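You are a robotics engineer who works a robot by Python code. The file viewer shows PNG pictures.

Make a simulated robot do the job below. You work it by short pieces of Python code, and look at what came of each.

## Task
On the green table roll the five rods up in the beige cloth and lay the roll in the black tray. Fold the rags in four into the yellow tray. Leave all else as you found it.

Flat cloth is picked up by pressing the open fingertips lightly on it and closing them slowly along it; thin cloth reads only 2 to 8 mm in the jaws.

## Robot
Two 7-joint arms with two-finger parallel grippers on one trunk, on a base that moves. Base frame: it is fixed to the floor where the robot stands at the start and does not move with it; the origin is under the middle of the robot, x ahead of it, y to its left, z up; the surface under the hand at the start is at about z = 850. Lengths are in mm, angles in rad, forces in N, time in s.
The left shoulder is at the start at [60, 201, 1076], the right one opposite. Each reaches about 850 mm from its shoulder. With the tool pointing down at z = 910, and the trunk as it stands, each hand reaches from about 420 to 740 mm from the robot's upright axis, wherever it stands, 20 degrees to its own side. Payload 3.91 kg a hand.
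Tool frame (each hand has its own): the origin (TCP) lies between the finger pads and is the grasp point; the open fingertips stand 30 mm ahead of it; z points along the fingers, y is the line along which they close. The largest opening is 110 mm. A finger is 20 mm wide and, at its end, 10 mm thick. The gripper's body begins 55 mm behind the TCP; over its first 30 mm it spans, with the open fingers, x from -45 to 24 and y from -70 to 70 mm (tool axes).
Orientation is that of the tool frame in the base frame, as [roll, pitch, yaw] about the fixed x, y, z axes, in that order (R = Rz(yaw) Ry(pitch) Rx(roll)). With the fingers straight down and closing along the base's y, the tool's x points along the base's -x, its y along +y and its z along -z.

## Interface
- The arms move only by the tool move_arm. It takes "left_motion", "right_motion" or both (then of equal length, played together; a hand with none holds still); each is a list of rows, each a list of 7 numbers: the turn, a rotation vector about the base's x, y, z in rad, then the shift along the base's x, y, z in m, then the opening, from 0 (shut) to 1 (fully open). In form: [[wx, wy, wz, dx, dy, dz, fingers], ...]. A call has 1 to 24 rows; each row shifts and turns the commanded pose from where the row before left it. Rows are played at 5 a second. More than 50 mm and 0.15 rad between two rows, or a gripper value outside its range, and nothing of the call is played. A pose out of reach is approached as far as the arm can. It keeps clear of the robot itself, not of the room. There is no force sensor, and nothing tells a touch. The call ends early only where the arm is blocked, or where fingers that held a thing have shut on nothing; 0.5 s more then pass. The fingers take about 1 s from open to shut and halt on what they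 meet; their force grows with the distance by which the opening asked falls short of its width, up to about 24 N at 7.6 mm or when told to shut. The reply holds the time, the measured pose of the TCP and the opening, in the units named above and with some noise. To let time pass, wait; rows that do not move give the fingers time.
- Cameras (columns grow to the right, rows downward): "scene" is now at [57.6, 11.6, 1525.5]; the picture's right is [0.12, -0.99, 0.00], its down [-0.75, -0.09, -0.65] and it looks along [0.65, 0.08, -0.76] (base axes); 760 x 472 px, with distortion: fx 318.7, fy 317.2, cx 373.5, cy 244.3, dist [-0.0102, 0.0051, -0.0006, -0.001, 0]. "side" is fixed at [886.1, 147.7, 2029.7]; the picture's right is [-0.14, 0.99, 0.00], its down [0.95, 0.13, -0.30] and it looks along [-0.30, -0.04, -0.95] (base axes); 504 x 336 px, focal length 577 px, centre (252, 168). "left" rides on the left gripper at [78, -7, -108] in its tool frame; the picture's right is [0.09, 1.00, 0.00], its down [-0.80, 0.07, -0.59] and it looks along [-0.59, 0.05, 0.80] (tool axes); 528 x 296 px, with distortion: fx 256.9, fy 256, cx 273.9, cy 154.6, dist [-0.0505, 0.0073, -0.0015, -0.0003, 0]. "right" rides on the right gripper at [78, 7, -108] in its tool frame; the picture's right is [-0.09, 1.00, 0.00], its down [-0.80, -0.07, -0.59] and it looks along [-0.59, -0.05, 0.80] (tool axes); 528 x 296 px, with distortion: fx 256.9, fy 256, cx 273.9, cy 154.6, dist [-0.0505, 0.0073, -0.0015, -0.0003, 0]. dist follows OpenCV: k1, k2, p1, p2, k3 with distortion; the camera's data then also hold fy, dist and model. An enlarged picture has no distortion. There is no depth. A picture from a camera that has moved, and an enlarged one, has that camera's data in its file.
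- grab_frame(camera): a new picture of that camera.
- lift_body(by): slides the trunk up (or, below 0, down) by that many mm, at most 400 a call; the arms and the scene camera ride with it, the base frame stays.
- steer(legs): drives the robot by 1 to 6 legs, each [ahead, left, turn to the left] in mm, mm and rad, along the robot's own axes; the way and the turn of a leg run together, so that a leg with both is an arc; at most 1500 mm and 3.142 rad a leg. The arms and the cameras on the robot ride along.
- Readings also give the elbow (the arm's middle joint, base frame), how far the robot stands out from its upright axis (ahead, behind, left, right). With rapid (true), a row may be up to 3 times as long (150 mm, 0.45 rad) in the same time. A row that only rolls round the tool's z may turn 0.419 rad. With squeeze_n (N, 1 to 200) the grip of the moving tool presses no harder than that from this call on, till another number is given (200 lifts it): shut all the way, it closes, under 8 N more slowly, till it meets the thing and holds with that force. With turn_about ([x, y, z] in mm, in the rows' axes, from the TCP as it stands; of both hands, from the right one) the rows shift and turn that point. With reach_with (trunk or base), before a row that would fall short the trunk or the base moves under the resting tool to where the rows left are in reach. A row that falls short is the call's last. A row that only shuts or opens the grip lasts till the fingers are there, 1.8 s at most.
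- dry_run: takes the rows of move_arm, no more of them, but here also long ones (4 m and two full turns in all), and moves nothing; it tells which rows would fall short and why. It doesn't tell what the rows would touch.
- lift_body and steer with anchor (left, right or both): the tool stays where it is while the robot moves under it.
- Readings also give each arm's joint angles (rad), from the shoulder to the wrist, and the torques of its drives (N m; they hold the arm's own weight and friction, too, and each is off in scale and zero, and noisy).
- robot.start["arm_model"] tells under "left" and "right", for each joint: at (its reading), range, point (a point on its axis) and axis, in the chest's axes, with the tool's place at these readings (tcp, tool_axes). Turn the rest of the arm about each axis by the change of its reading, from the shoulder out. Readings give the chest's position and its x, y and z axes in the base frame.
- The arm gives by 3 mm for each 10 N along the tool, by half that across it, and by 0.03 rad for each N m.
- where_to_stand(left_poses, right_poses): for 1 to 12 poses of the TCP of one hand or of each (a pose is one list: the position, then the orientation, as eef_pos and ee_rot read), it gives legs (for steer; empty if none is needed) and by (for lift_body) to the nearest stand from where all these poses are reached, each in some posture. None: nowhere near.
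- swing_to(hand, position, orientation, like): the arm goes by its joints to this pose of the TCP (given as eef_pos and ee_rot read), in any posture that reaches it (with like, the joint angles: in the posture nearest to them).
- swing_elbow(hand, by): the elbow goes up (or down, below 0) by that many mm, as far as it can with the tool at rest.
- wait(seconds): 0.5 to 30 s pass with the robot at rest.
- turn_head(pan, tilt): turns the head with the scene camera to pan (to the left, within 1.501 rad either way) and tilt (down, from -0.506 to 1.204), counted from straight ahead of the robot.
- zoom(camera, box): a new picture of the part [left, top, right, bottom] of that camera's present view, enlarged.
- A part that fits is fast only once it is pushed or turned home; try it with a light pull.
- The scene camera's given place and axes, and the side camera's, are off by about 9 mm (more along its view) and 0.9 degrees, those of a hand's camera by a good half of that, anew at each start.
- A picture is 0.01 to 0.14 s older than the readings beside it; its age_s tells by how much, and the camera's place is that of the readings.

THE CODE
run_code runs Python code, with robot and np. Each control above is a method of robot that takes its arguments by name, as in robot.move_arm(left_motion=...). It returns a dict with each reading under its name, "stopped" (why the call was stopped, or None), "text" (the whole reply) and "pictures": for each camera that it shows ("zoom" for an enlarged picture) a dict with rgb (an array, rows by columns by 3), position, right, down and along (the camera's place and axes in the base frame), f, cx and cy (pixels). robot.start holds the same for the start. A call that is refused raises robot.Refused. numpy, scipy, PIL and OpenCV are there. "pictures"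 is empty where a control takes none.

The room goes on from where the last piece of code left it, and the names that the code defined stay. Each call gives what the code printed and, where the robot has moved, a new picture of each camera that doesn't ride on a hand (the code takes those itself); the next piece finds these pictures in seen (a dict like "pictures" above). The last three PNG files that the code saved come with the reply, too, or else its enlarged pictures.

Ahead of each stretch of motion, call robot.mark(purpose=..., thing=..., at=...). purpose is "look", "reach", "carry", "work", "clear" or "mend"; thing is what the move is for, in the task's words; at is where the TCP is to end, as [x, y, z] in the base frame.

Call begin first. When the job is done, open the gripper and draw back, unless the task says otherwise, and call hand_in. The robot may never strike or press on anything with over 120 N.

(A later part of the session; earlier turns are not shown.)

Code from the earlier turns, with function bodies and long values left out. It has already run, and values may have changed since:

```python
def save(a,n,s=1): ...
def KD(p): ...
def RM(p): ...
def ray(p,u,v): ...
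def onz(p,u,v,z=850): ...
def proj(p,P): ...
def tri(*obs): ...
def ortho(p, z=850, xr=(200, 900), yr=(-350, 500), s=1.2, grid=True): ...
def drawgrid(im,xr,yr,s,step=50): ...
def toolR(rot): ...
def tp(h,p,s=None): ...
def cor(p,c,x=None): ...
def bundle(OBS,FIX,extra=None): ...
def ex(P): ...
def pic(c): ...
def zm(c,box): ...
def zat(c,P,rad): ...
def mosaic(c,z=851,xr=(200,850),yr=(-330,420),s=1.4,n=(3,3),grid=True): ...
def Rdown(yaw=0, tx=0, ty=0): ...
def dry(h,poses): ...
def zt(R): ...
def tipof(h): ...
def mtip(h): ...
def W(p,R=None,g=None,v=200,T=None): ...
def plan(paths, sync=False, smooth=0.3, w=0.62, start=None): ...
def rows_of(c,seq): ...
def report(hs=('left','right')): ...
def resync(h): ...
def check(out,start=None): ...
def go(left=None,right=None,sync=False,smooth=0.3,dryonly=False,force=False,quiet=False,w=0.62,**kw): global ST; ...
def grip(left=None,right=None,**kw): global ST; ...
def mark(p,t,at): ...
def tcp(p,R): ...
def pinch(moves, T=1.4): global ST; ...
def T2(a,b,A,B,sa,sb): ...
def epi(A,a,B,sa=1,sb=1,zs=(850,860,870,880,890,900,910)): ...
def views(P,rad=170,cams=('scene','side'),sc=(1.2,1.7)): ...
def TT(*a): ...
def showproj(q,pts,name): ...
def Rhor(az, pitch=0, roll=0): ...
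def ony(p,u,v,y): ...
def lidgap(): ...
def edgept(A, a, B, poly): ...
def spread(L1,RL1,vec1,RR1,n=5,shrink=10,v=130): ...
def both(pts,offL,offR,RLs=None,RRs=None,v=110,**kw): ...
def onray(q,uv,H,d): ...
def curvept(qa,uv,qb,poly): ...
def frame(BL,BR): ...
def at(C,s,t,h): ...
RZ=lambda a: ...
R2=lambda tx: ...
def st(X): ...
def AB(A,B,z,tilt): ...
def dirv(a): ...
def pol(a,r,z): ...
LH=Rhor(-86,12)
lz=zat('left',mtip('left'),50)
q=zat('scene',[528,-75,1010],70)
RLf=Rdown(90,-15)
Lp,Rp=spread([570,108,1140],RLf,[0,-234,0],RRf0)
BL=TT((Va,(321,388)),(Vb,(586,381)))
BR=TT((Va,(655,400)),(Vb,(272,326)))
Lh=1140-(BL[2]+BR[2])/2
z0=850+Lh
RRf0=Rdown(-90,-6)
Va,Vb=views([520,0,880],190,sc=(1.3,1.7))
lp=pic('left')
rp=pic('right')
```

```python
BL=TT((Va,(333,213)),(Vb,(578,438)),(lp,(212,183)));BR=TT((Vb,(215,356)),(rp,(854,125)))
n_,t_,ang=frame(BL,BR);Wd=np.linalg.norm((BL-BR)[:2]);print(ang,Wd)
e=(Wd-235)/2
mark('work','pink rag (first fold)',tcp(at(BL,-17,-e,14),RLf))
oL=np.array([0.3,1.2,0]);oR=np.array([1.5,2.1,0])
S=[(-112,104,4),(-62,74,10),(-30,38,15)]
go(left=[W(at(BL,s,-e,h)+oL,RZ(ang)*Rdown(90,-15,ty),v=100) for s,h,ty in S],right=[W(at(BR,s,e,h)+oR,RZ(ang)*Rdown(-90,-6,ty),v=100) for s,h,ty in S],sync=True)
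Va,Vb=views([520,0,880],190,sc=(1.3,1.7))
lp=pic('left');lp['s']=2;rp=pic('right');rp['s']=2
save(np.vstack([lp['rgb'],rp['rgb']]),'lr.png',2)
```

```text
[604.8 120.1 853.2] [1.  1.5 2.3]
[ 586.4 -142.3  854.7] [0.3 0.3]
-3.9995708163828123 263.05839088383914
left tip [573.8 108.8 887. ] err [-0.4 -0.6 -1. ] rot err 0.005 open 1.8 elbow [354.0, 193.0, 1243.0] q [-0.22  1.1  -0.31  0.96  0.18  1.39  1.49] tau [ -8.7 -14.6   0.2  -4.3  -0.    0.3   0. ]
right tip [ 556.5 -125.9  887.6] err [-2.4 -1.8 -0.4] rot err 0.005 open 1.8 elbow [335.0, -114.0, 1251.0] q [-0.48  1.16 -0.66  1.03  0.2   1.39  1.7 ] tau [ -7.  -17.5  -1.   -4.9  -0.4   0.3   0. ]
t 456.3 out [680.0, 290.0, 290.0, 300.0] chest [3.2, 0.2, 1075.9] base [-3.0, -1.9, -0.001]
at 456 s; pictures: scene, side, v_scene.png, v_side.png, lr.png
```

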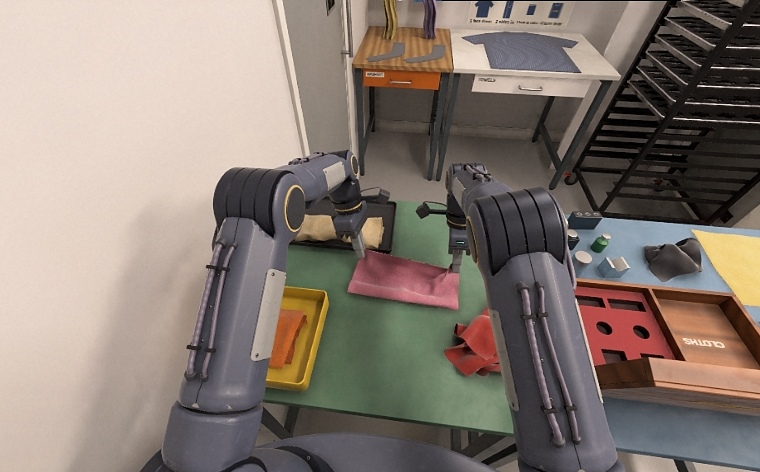

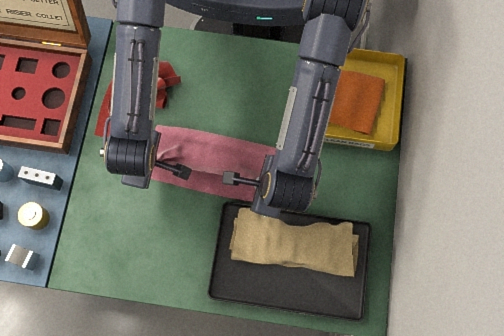

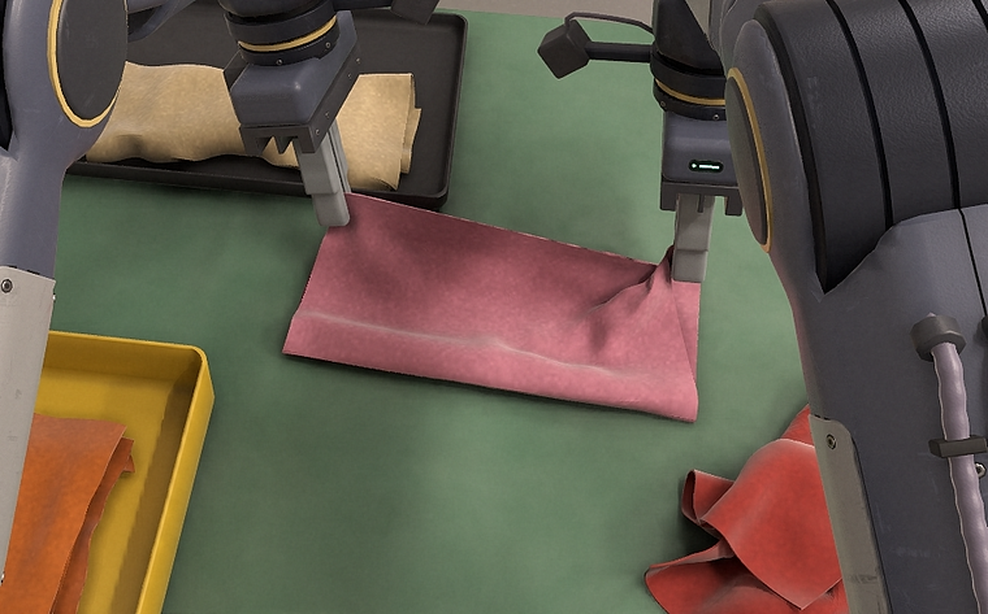

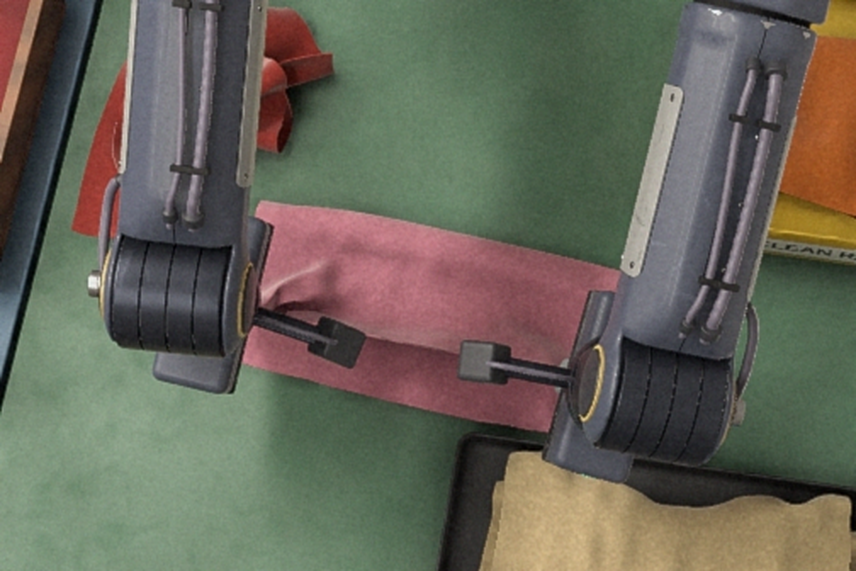

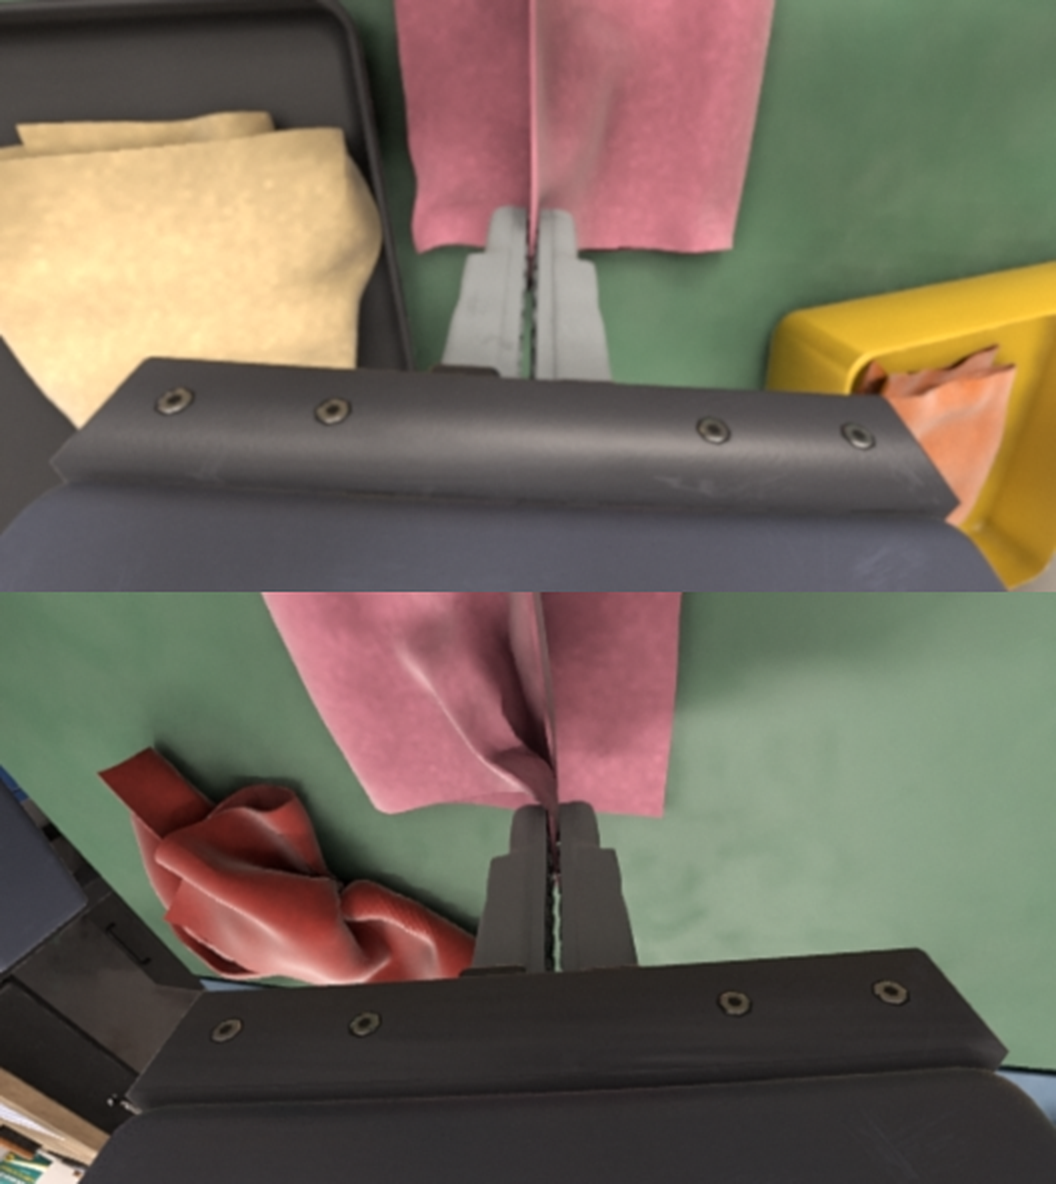

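```python
print(onz(lp,418/2,251/2,854),onz(rp,662/2,224/2,853))
BR=onz(rp,662/2,224/2,853);BL=onz(lp,418/2,251/2,854);n_,t_,ang=frame(BL,BR)
RL_=RZ(ang)*Rdown(90,-15,18);RR_=RZ(ang)*Rdown(-90,-6,18)
go(left=[W(at(BL,-18,-12,14)+oL,RL_,v=50)],right=[W(at(BR,-8,15,14)+oR,RR_,v=50)],sync=True)
mark('clear','pink rag',tcp(at(BL,-10,0,90),RLf))
go(left=[W(at(BL,-19,-11,16)+oL,RL_,14,T=0.9),W(at(BL,-10,0,90),RZ(ang)*Rdown(80,-10,3),26,v=110)],
   right=[W(at(BR,-7,13,15)+oR,RR_,18,T=0.9),W(at(BR,-2,4,80),RZ(ang)*Rdown(-80,0,3),30,v=110)],sync=True)
Va,Vb=views([530,-10,870],190,sc=(1.3,1.7))
lp=pic('left');lp['s']=2;rp=pic('right');rp['s']=2
save(np.vstack([lp['rgb'],rp['rgb']]),'lr.png',2)
```

```text
[607.351 118.859 854.   ] [ 585.166 -142.174  853.   ]
left tip [588.8 109.2 862.9] err [ 0.1 -0.4 -1.1] rot err 0.002 open 1.8 elbow [375.0, 188.0, 1198.0] q [-0.17  1.24 -0.3   0.76  0.18  1.51  1.48] tau [ -9.  -15.6   0.3  -4.3   0.    0.4   0. ]
right tip [ 578.2 -126.7  864. ] err [-1.7 -2.2 -0. ] rot err 0.006 open 1.8 elbow [360.0, -120.0, 1208.0] q [-0.39  1.28 -0.64  0.82  0.22  1.5   1.72] tau [ -7.5 -18.8  -1.1  -4.6  -0.5   0.3   0. ]
t 457.7 out [710.0, 290.0, 290.0, 290.0] chest [3.5, 0.3, 1075.9] base [-3.0, -1.9, -0.001]
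left tip [597.6 119.  938.8] err [ 0.2 -0.7 -1.2] rot err 0.002 open 25.8 elbow [323.0, 194.0, 1288.0] q [-0.29  0.95 -0.33  1.06  0.1   1.24  1.37] tau [ -9.4 -13.    0.6  -5.    0.3   0.2   0. ]
right tip [ 582.  -140.2  929.9] err [-1.5 -2.2 -0.1] rot err 0.005 open 29.9 elbow [308.0, -143.0, 1299.0] q [-0.49  0.98 -0.63  1.17  0.18  1.18  1.49] tau [ -8.  -15.5  -0.4  -5.7  -0.   -0.1   0. ]
t 460.5 out [670.0, 290.0, 290.0, 300.0] chest [3.2, 0.2, 1075.8] base [-3.0, -1.9, -0.001]
at 460 s; pictures: scene, side, v_scene.png, v_side.png, lr.png
```

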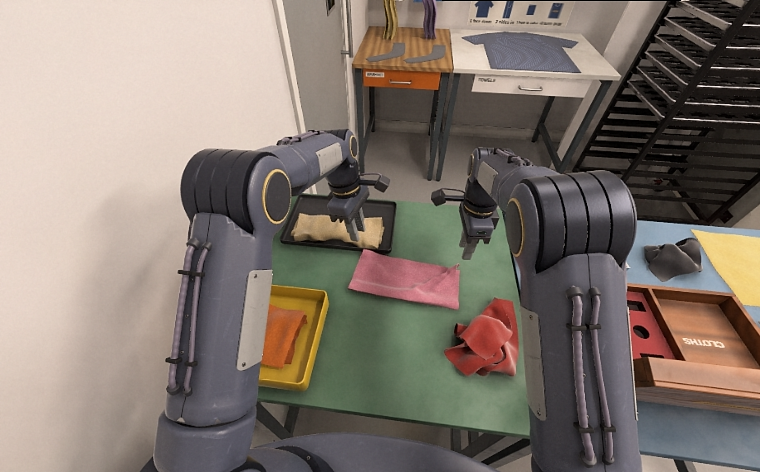

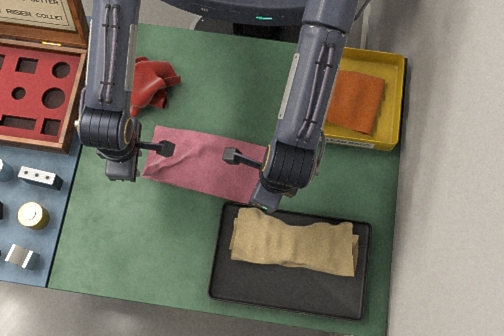

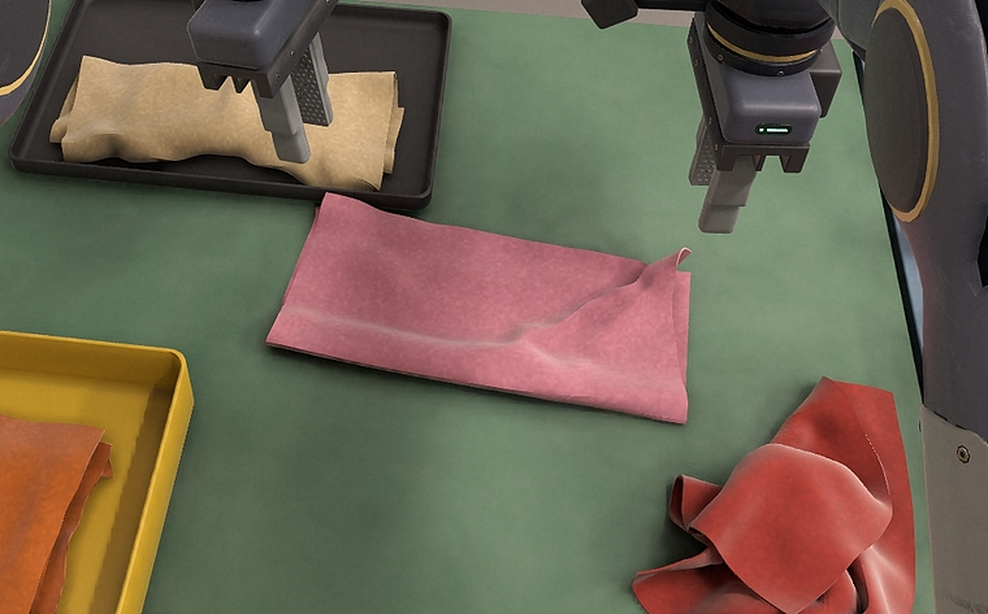

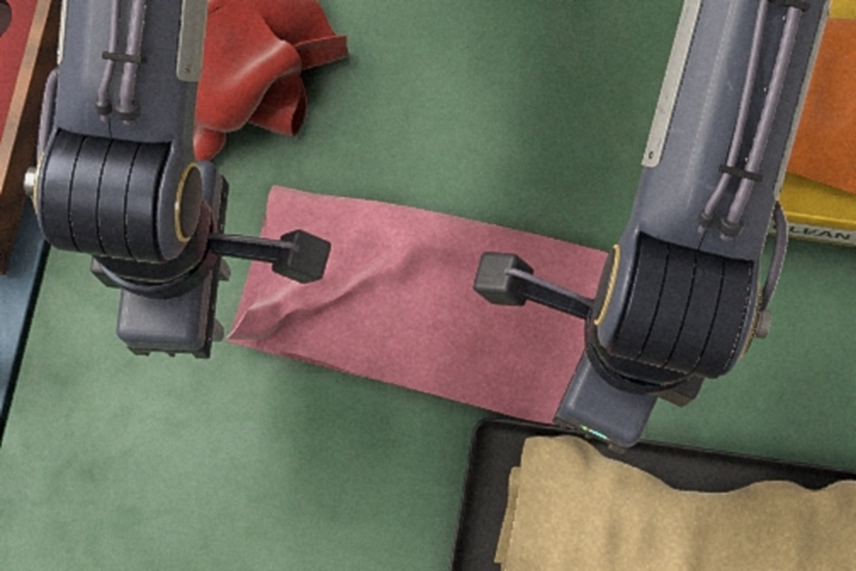

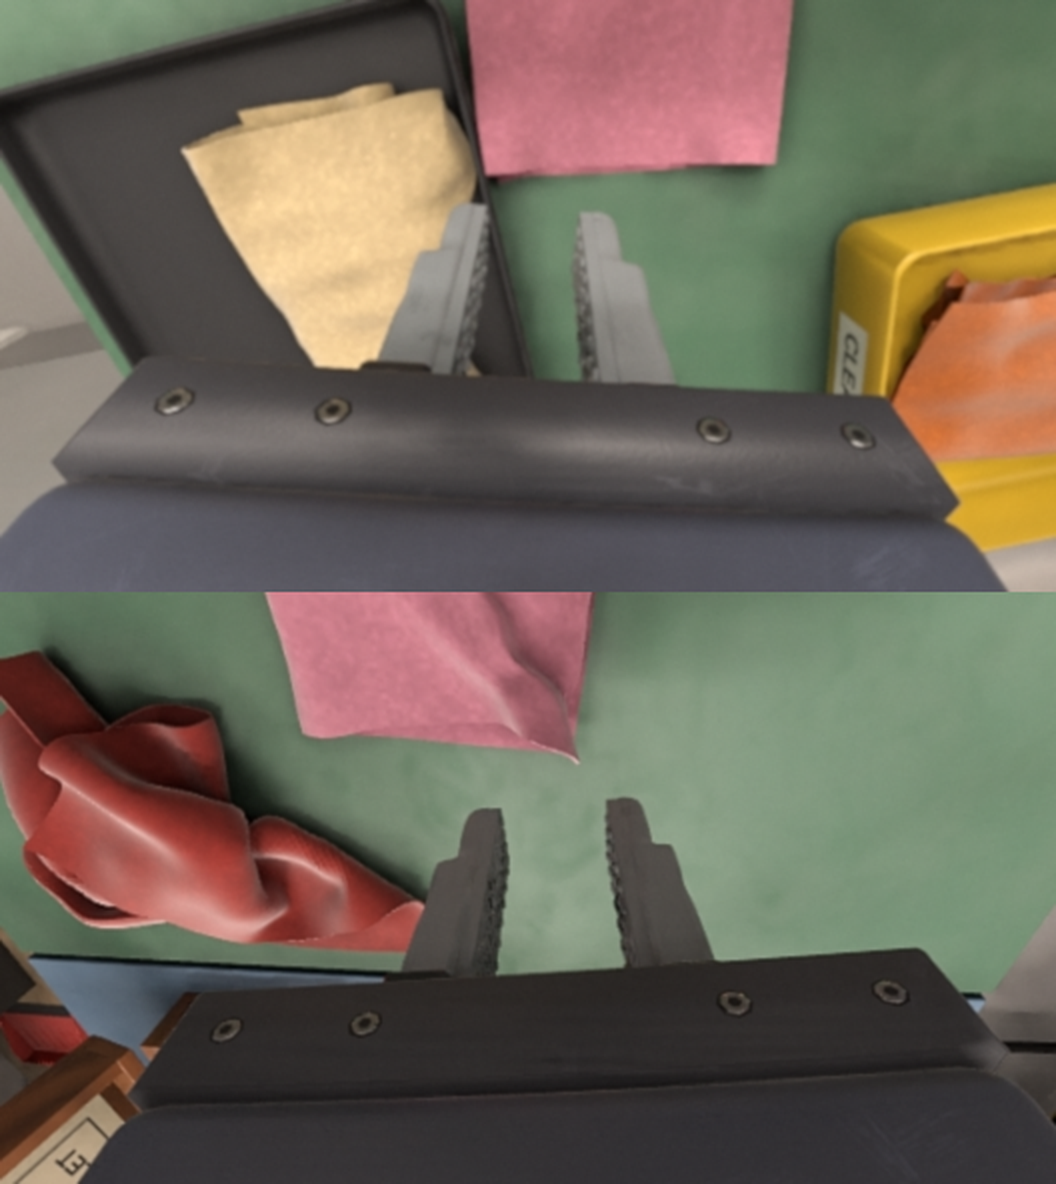

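```python
BL=TT((Va,(316,208)),(lp,(494,180)));TT((Va,(326,193)),(lp,(488,174)))
FL=TT((Va,(266,343)),(lp,(777,164)))
FR=TT((Va,(686,423)),(Vb,(272,186)),(rp,(303,143)));BR=onz(Va,690/1.3,272/1.3,853);print(BR);TT((Va,(690,250)),(rp,(578,172)),(Vb,(229,340)))
ML=onz(lp,630/2,172/2,853);print(ML,(BL+FL)/2)
MR=(BR+FR)/2;n_,t_,ang=frame((BL+FL)/2,MR);print(ang,(ML-MR)@t_)
q=zat('left',ML,60);save(q['rgb'],'l.png',1.8)
```

```text
[614.3 119.6 849.1] [0.6 0.6]
[614.3 112.4 867. ] [0.1 0.1]
[489.4 132.5 861.5] [0.1 0.1]
[ 469.  -134.9  855.2] [1.8 1.2 0.7]
[ 587.319 -141.286  853.   ]
[ 589.8 -138.3  873.6] [0.9 1.5 0.9]
[552.862 126.217 853.   ] [551.856 126.043 855.286]
-5.1296464967130815 265.46849360210865
at 460 s; pictures: l.png
```

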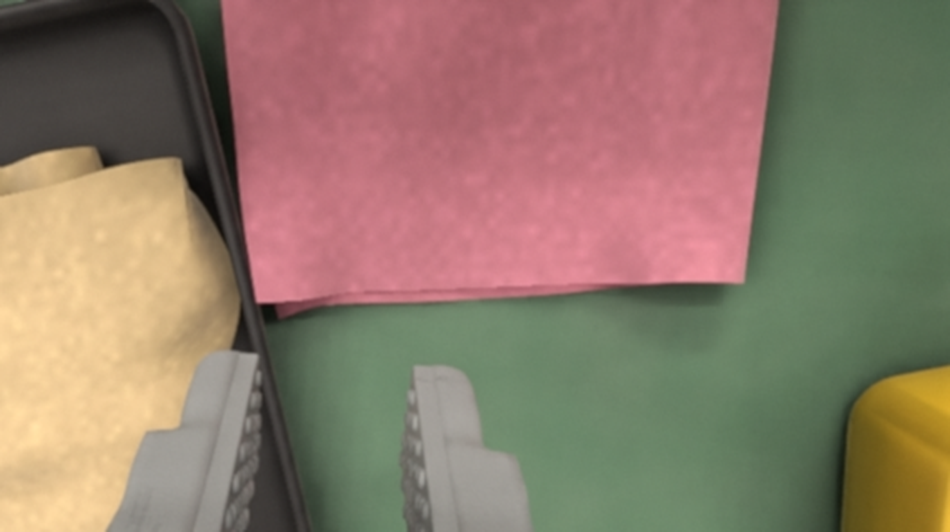

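```python
ML=np.array([552.5,127.3,853.])
Rl=RZ(ang)*Rdown(0,-4.5)
mark('reach','pink rag (short side)',tcp(at(ML,0,-18,0),Rl))
go(left=[W(at(ML,2,-16,45)+oL,Rl,45,v=120),W(at(ML,0,-18,14)+oL,Rl,45,v=80),W(at(ML,0,-18,0.2)+oL,Rl,45,v=35)],right=[W([600,-240,1000],Rdown(-70),30),W([610,-320,1020],Rdown(-60),30)])
l=zat('left',mtip('left'),50);save(l['rgb'],'l0.png',1.5)
pinch({'left':[0,0,0]},T=2.0)
report(['left']);lidgap()
l=zat('left',mtip('left'),50);save(l['rgb'],'l.png',1.5)
q=zat('scene',mtip('left'),90);save(q['rgb'],'s.png',1.2)
```

```text
left tip [550.7 110.  852.3] err [-0.5 -0.6  2.1] rot err 0.007 open 44.6 elbow [325.0, 217.9, 1285.0] q [-0.21  0.93 -0.09  1.41 -0.26  0.86  0.24] tau [ -7.2 -10.2   0.8  -3.   -0.   -0.2   0. ]
right tip [ 609.2 -322.8 1020.4] err [-0.8 -2.8  0.4] rot err 0.003 open 29.9 elbow [307.0, -246.0, 1302.0] q [-0.14  0.83 -0.56  0.88  0.06  1.42  0.8 ] tau [ -7.2 -15.4   0.7  -6.5   0.1   0.    0. ]
t 464.6 out [670.0, 290.0, 290.0, 370.0] chest [2.4, -0.5, 1075.9] base [-3.0, -1.9, -0.001]
open 3.9 29.9 None
left tip [551.2 109.1 851.9] err [ 0.  -1.5  1.7] rot err 0.006 open 3.9 elbow [325.0, 220.0, 1285.0] q [-0.2   0.93 -0.09  1.41 -0.26  0.86  0.23] tau [ -7.  -10.2   1.   -2.6  -0.1   0.2   0. ]
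t 473.6 out [670.0, 290.0, 290.0, 370.0] chest [2.6, -0.5, 1075.9] base [-3.0, -1.9, -0.001]
lid gap 57
at 474 s; pictures: scene, side, l0.png, l.png, s.png
```

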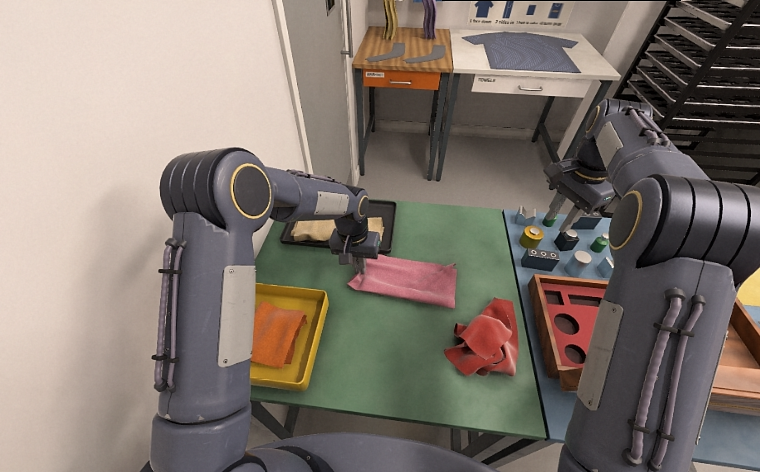

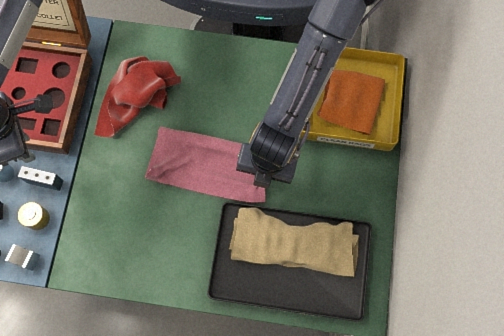

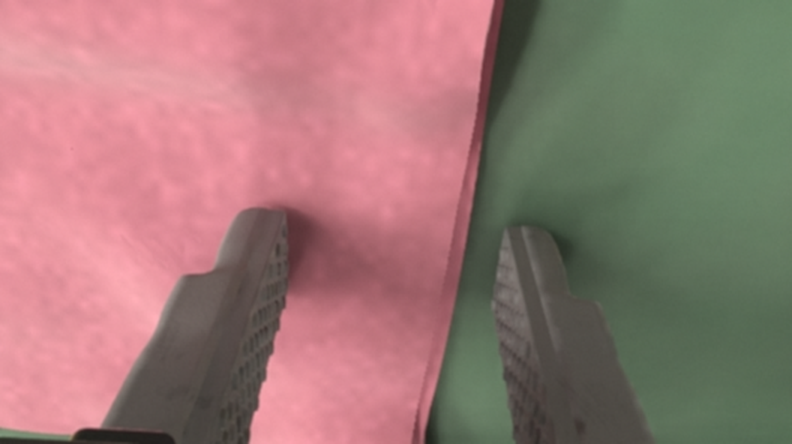

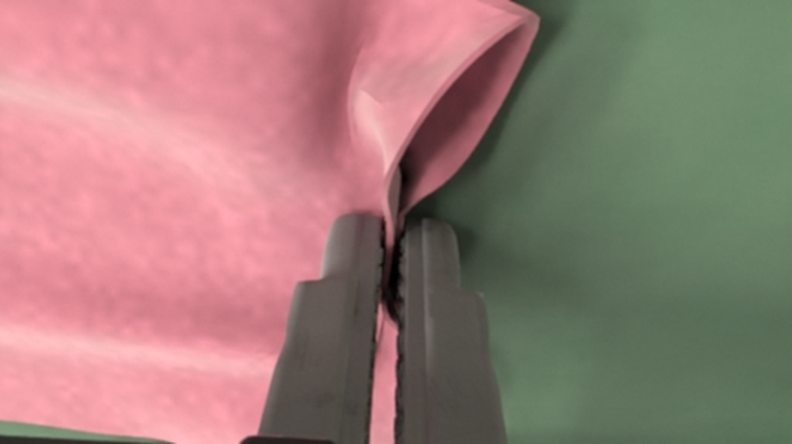

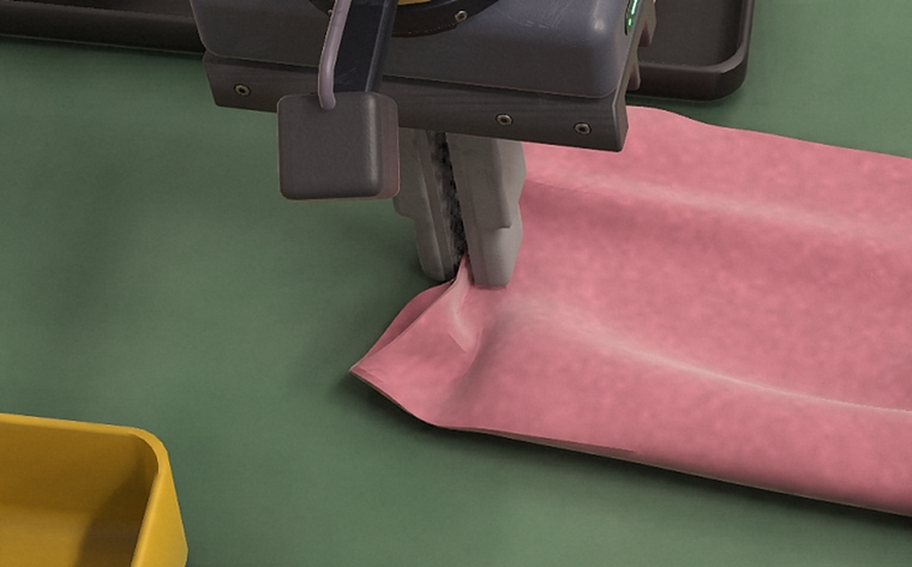

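```python
mark('work','pink rag (second fold)',tcp(at(MR,0,35,14),Rl))
R2=lambda tx: RZ(ang)*Rdown(0,tx)
P=tipof('left').copy();P[2]=850
go(left=[W(P+[0,0,12]-1*t_,R2(-4),v=40),W(P+[0,0,42]-12*t_,R2(0),v=70)])
Va,Vb=views([545,0,870],170,sc=(1.3,1.7))
l=zat('left',mtip('left'),70);save(l['rgb'],'l.png',1.8)
```

```text
left tip [549.5  97.8 890.9] err [-0.6 -0.8 -1.1] rot err 0.002 open 3.2 elbow [310.0, 199.0, 1304.0] q [-0.31  0.89 -0.13  1.39 -0.29  0.97  0.32] tau [ -8.8 -11.9   1.2  -3.9  -0.1  -0.    0. ]
t 475.2 out [670.0, 290.0, 290.0, 370.0] chest [2.9, -0.5, 1075.9] base [-3.0, -1.9, -0.001]
at 475 s; pictures: scene, side, v_scene.png, v_side.png, l.png
```

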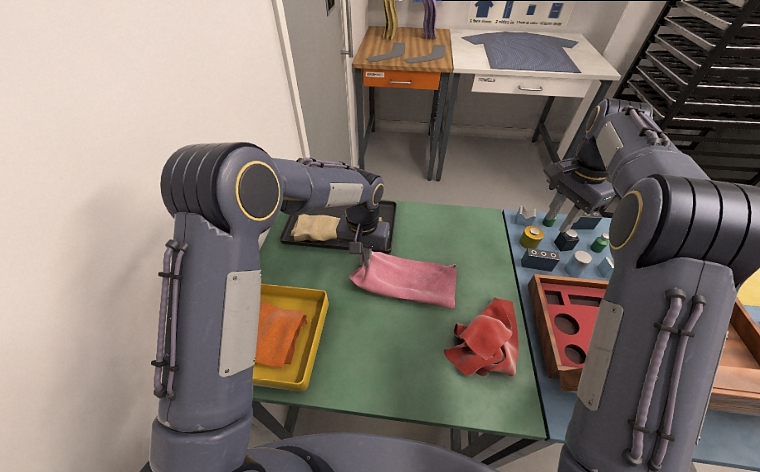

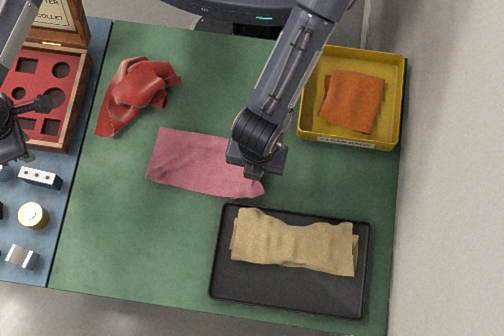

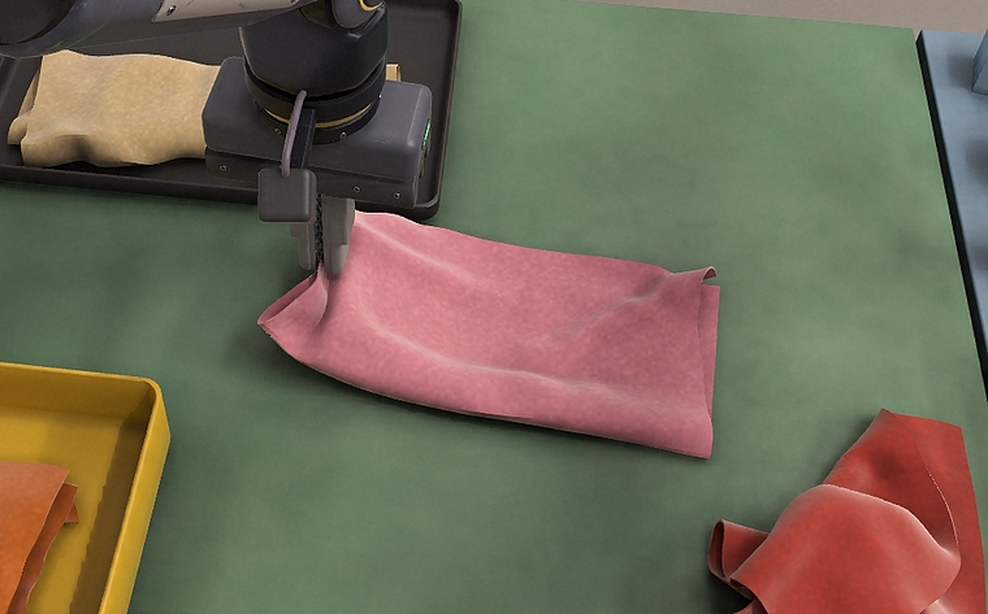

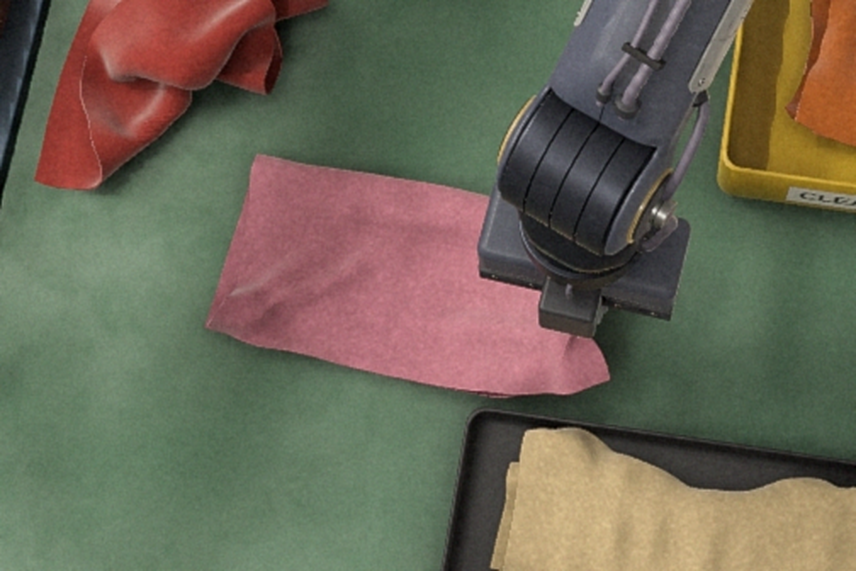

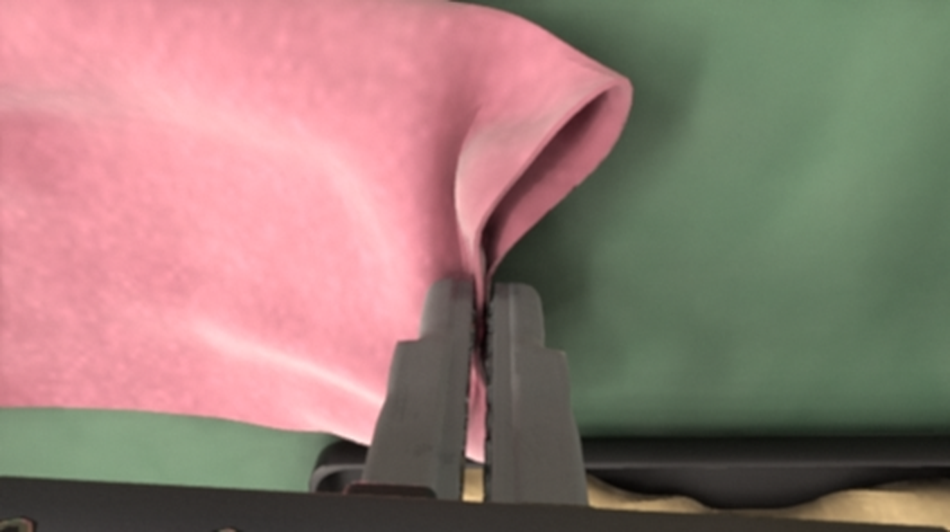

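```python
FR=TT((Va,(709,458)),(Vb,(256,155)));BR=onz(Va,719/1.3,287/1.3,853);MR=(FR+BR)/2;print(MR,(tipof('left')-MR)@t_,(tipof('left')-MR)@n_)
go(left=[W(at(MR,0,t,h)+oL,R2(tx),v=100) for t,h,tx in [(190,78,4),(135,94,8),(82,76,12),(46,42,14)]])
Va,Vb=views([530,-65,870],130,sc=(1.3,1.7))
lp=pic('left');lp['s']=2;save(lp['rgb'],'l.png',2)
```

```text
[ 470.4 -125.6  853.9] [1.8 1.8]
[ 529.631 -129.831  853.427] 229.36787618131726 -0.021064639081567898
left tip [533.8 -83.3 891.7] err [-0.2 -0.5 -0.3] rot err 0.007 open 3.2 elbow [306.0, 45.0, 1246.0] q [-0.7   1.25 -0.17  0.95 -0.33  1.3   0.67] tau [ -8.4 -14.7   0.4  -4.8  -0.3   0.3  -0. ]
t 478.9 out [670.0, 290.0, 300.0, 370.0] chest [2.9, -1.1, 1075.9] base [-3.0, -1.9, -0.001]
at 479 s; pictures: scene, side, v_scene.png, v_side.png, l.png
```

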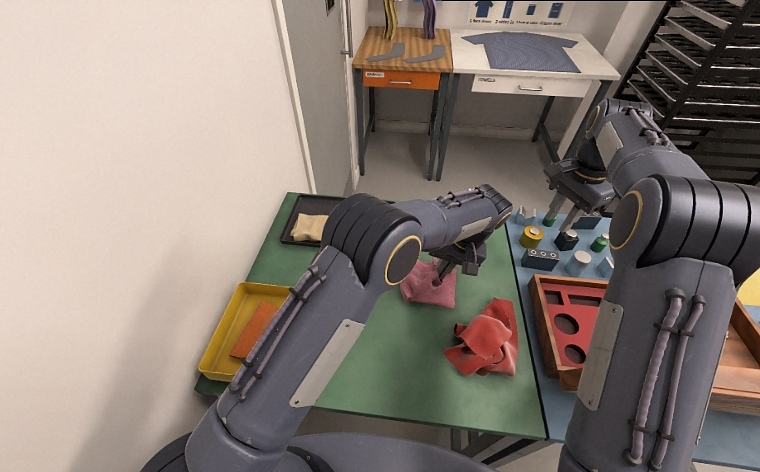

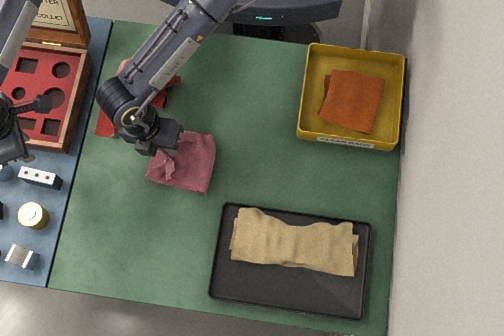

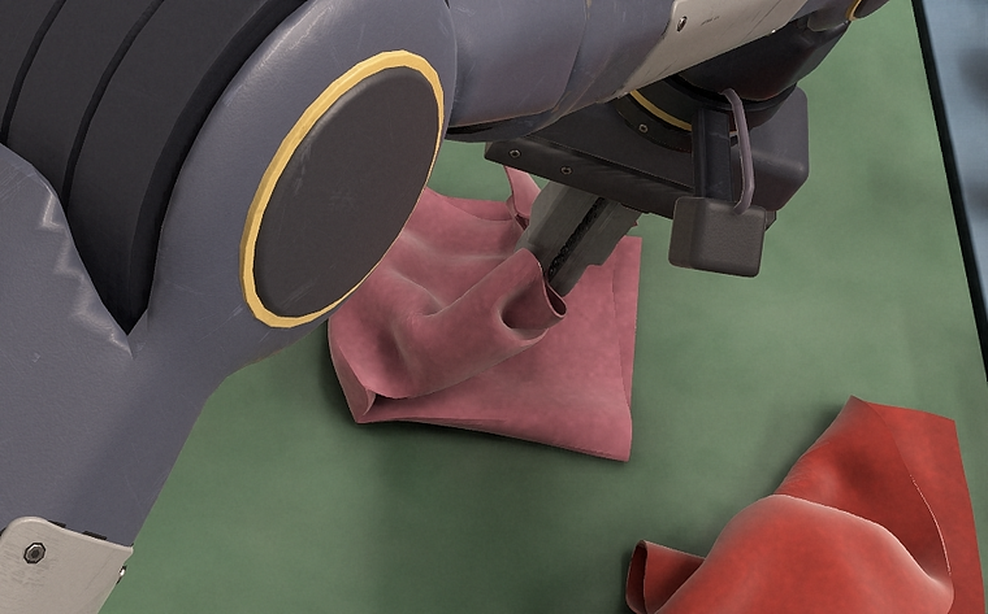

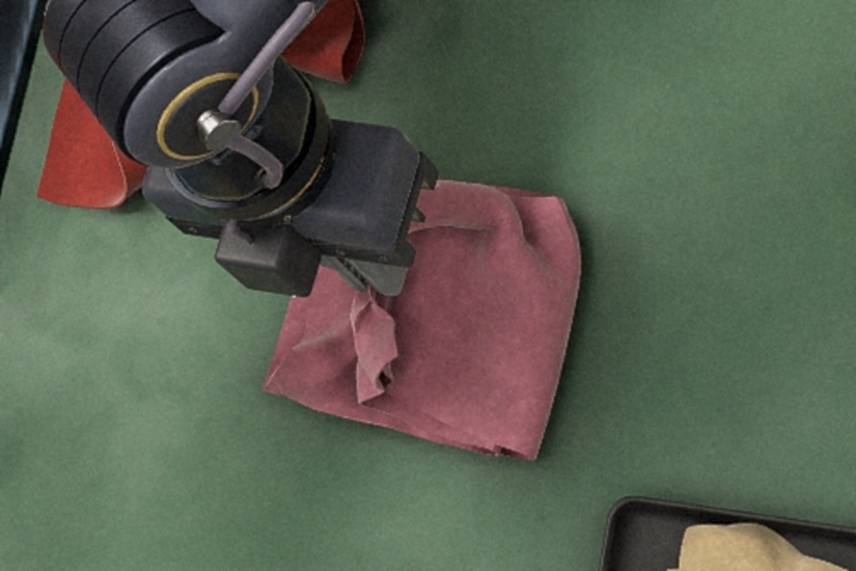

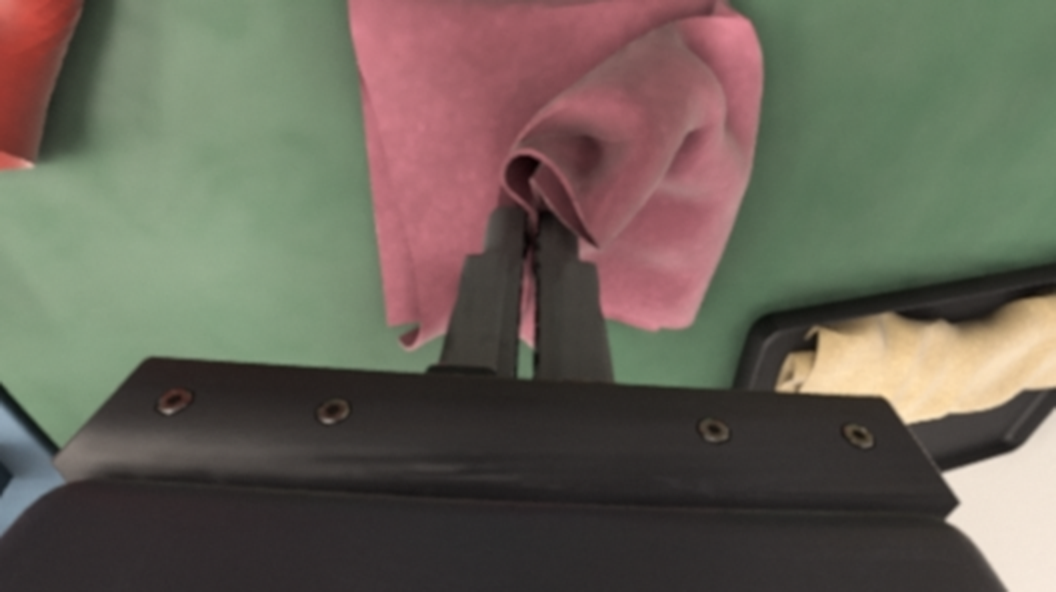

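```python
go(left=[W(at(MR,0,30,24)+oL,R2(20),v=60),W(at(MR,0,21,14)+oL,R2(24),v=40),W(at(MR,0,14,16)+oL,R2(20),24,T=1.0)])
l=zat('left',mtip('left'),80);save(l['rgb'],'l0.png',1.6)
mark('clear','pink rag',tcp(at(MR,0,0,75),R2(0)))
go(left=[W(at(MR,0,-6,22)+oL,R2(14),24,v=50),W(at(MR,0,0,75)+oL,R2(0),40,v=110)])
Va,Vb=views([530,-65,870],120,sc=(1.3,1.7))
```

```text
left tip [ 531.  -114.3  865.7] err [-0.2  0.3 -0.3] rot err 0.004 open 24.2 elbow [304.0, 3.0, 1199.0] q [-0.75  1.43 -0.2   0.74 -0.36  1.43  0.72] tau [ -7.8 -15.6   0.3  -4.5  -0.4   0.2   0. ]
t 481.2 out [670.0, 290.0, 300.0, 370.0] chest [2.9, -1.3, 1075.9] base [-3.0, -1.9, -0.001]
left tip [ 529.5 -129.2  924. ] err [-0.4 -0.6 -1. ] rot err 0.003 open 40.2 elbow [306.0, 68.0, 1265.0] q [-0.66  1.17 -0.07  0.96 -0.23  1.23  0.63] tau [ -8.5 -14.    1.2  -4.8   0.1   0.1   0. ]
t 482.9 out [670.0, 290.0, 300.0, 370.0] chest [2.8, -1.0, 1075.9] base [-3.0, -1.9, -0.001]
at 483 s; pictures: scene, side, l0.png, v_scene.png, v_side.png
```

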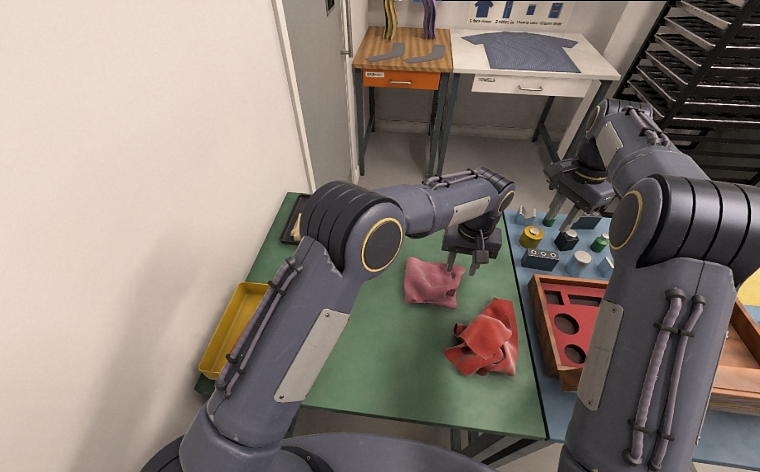

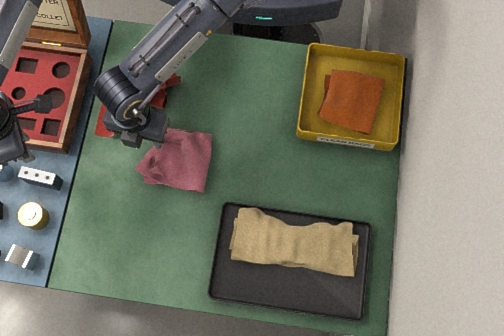

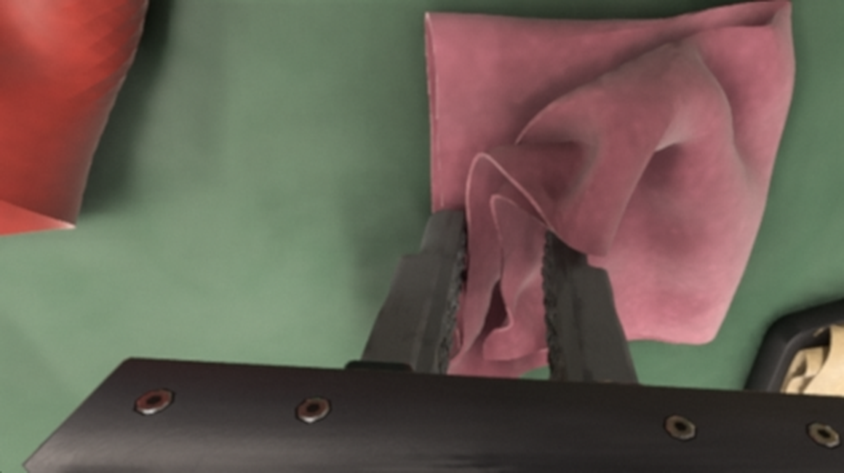

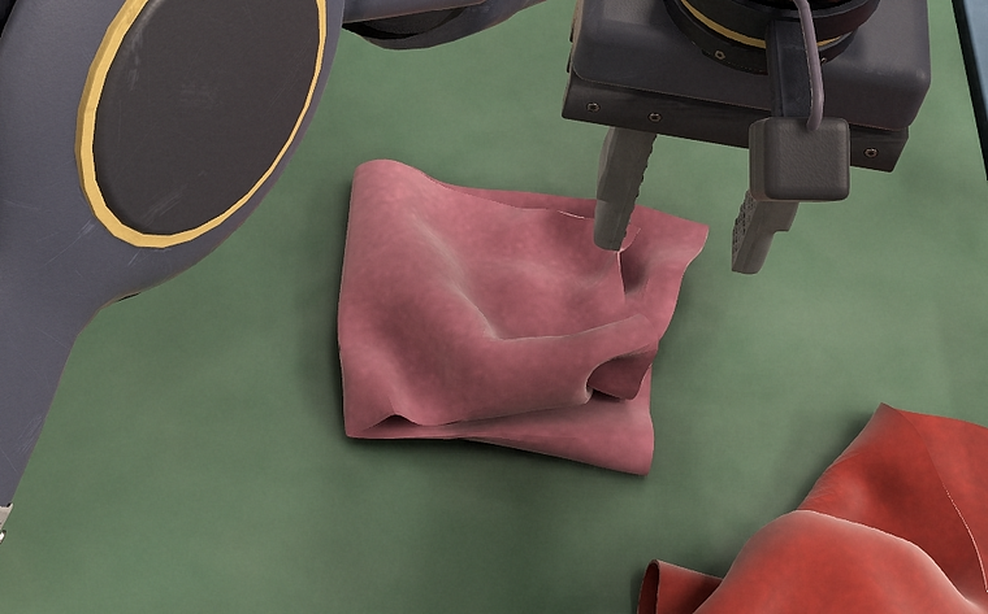

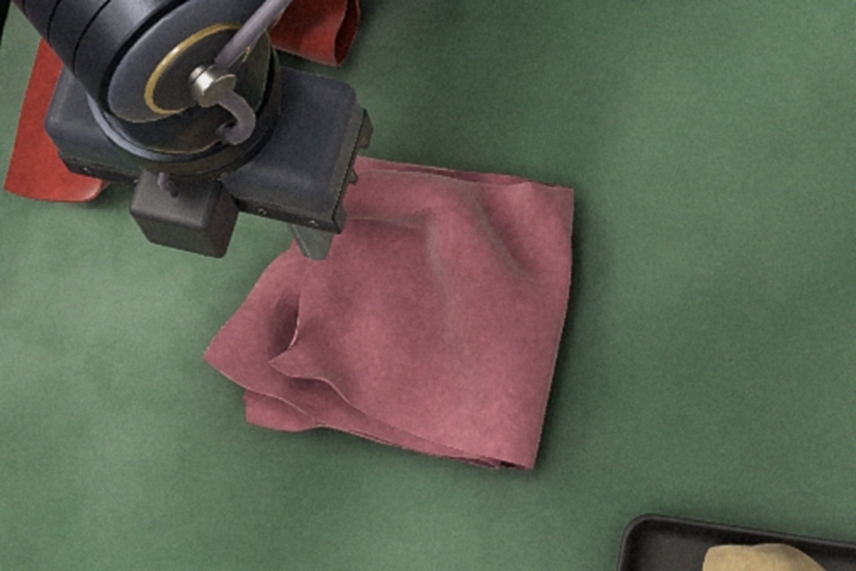

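```python
Va,Vb=views([525,-100,870],80,sc=(1.4,1.8))
lp=zm('left',[190,0,528,190]);lp['s']=2.2;save(lp['rgb'],'l.png',2.2)
```

```text
at 483 s; pictures: v_scene.png, v_side.png, l.png
```

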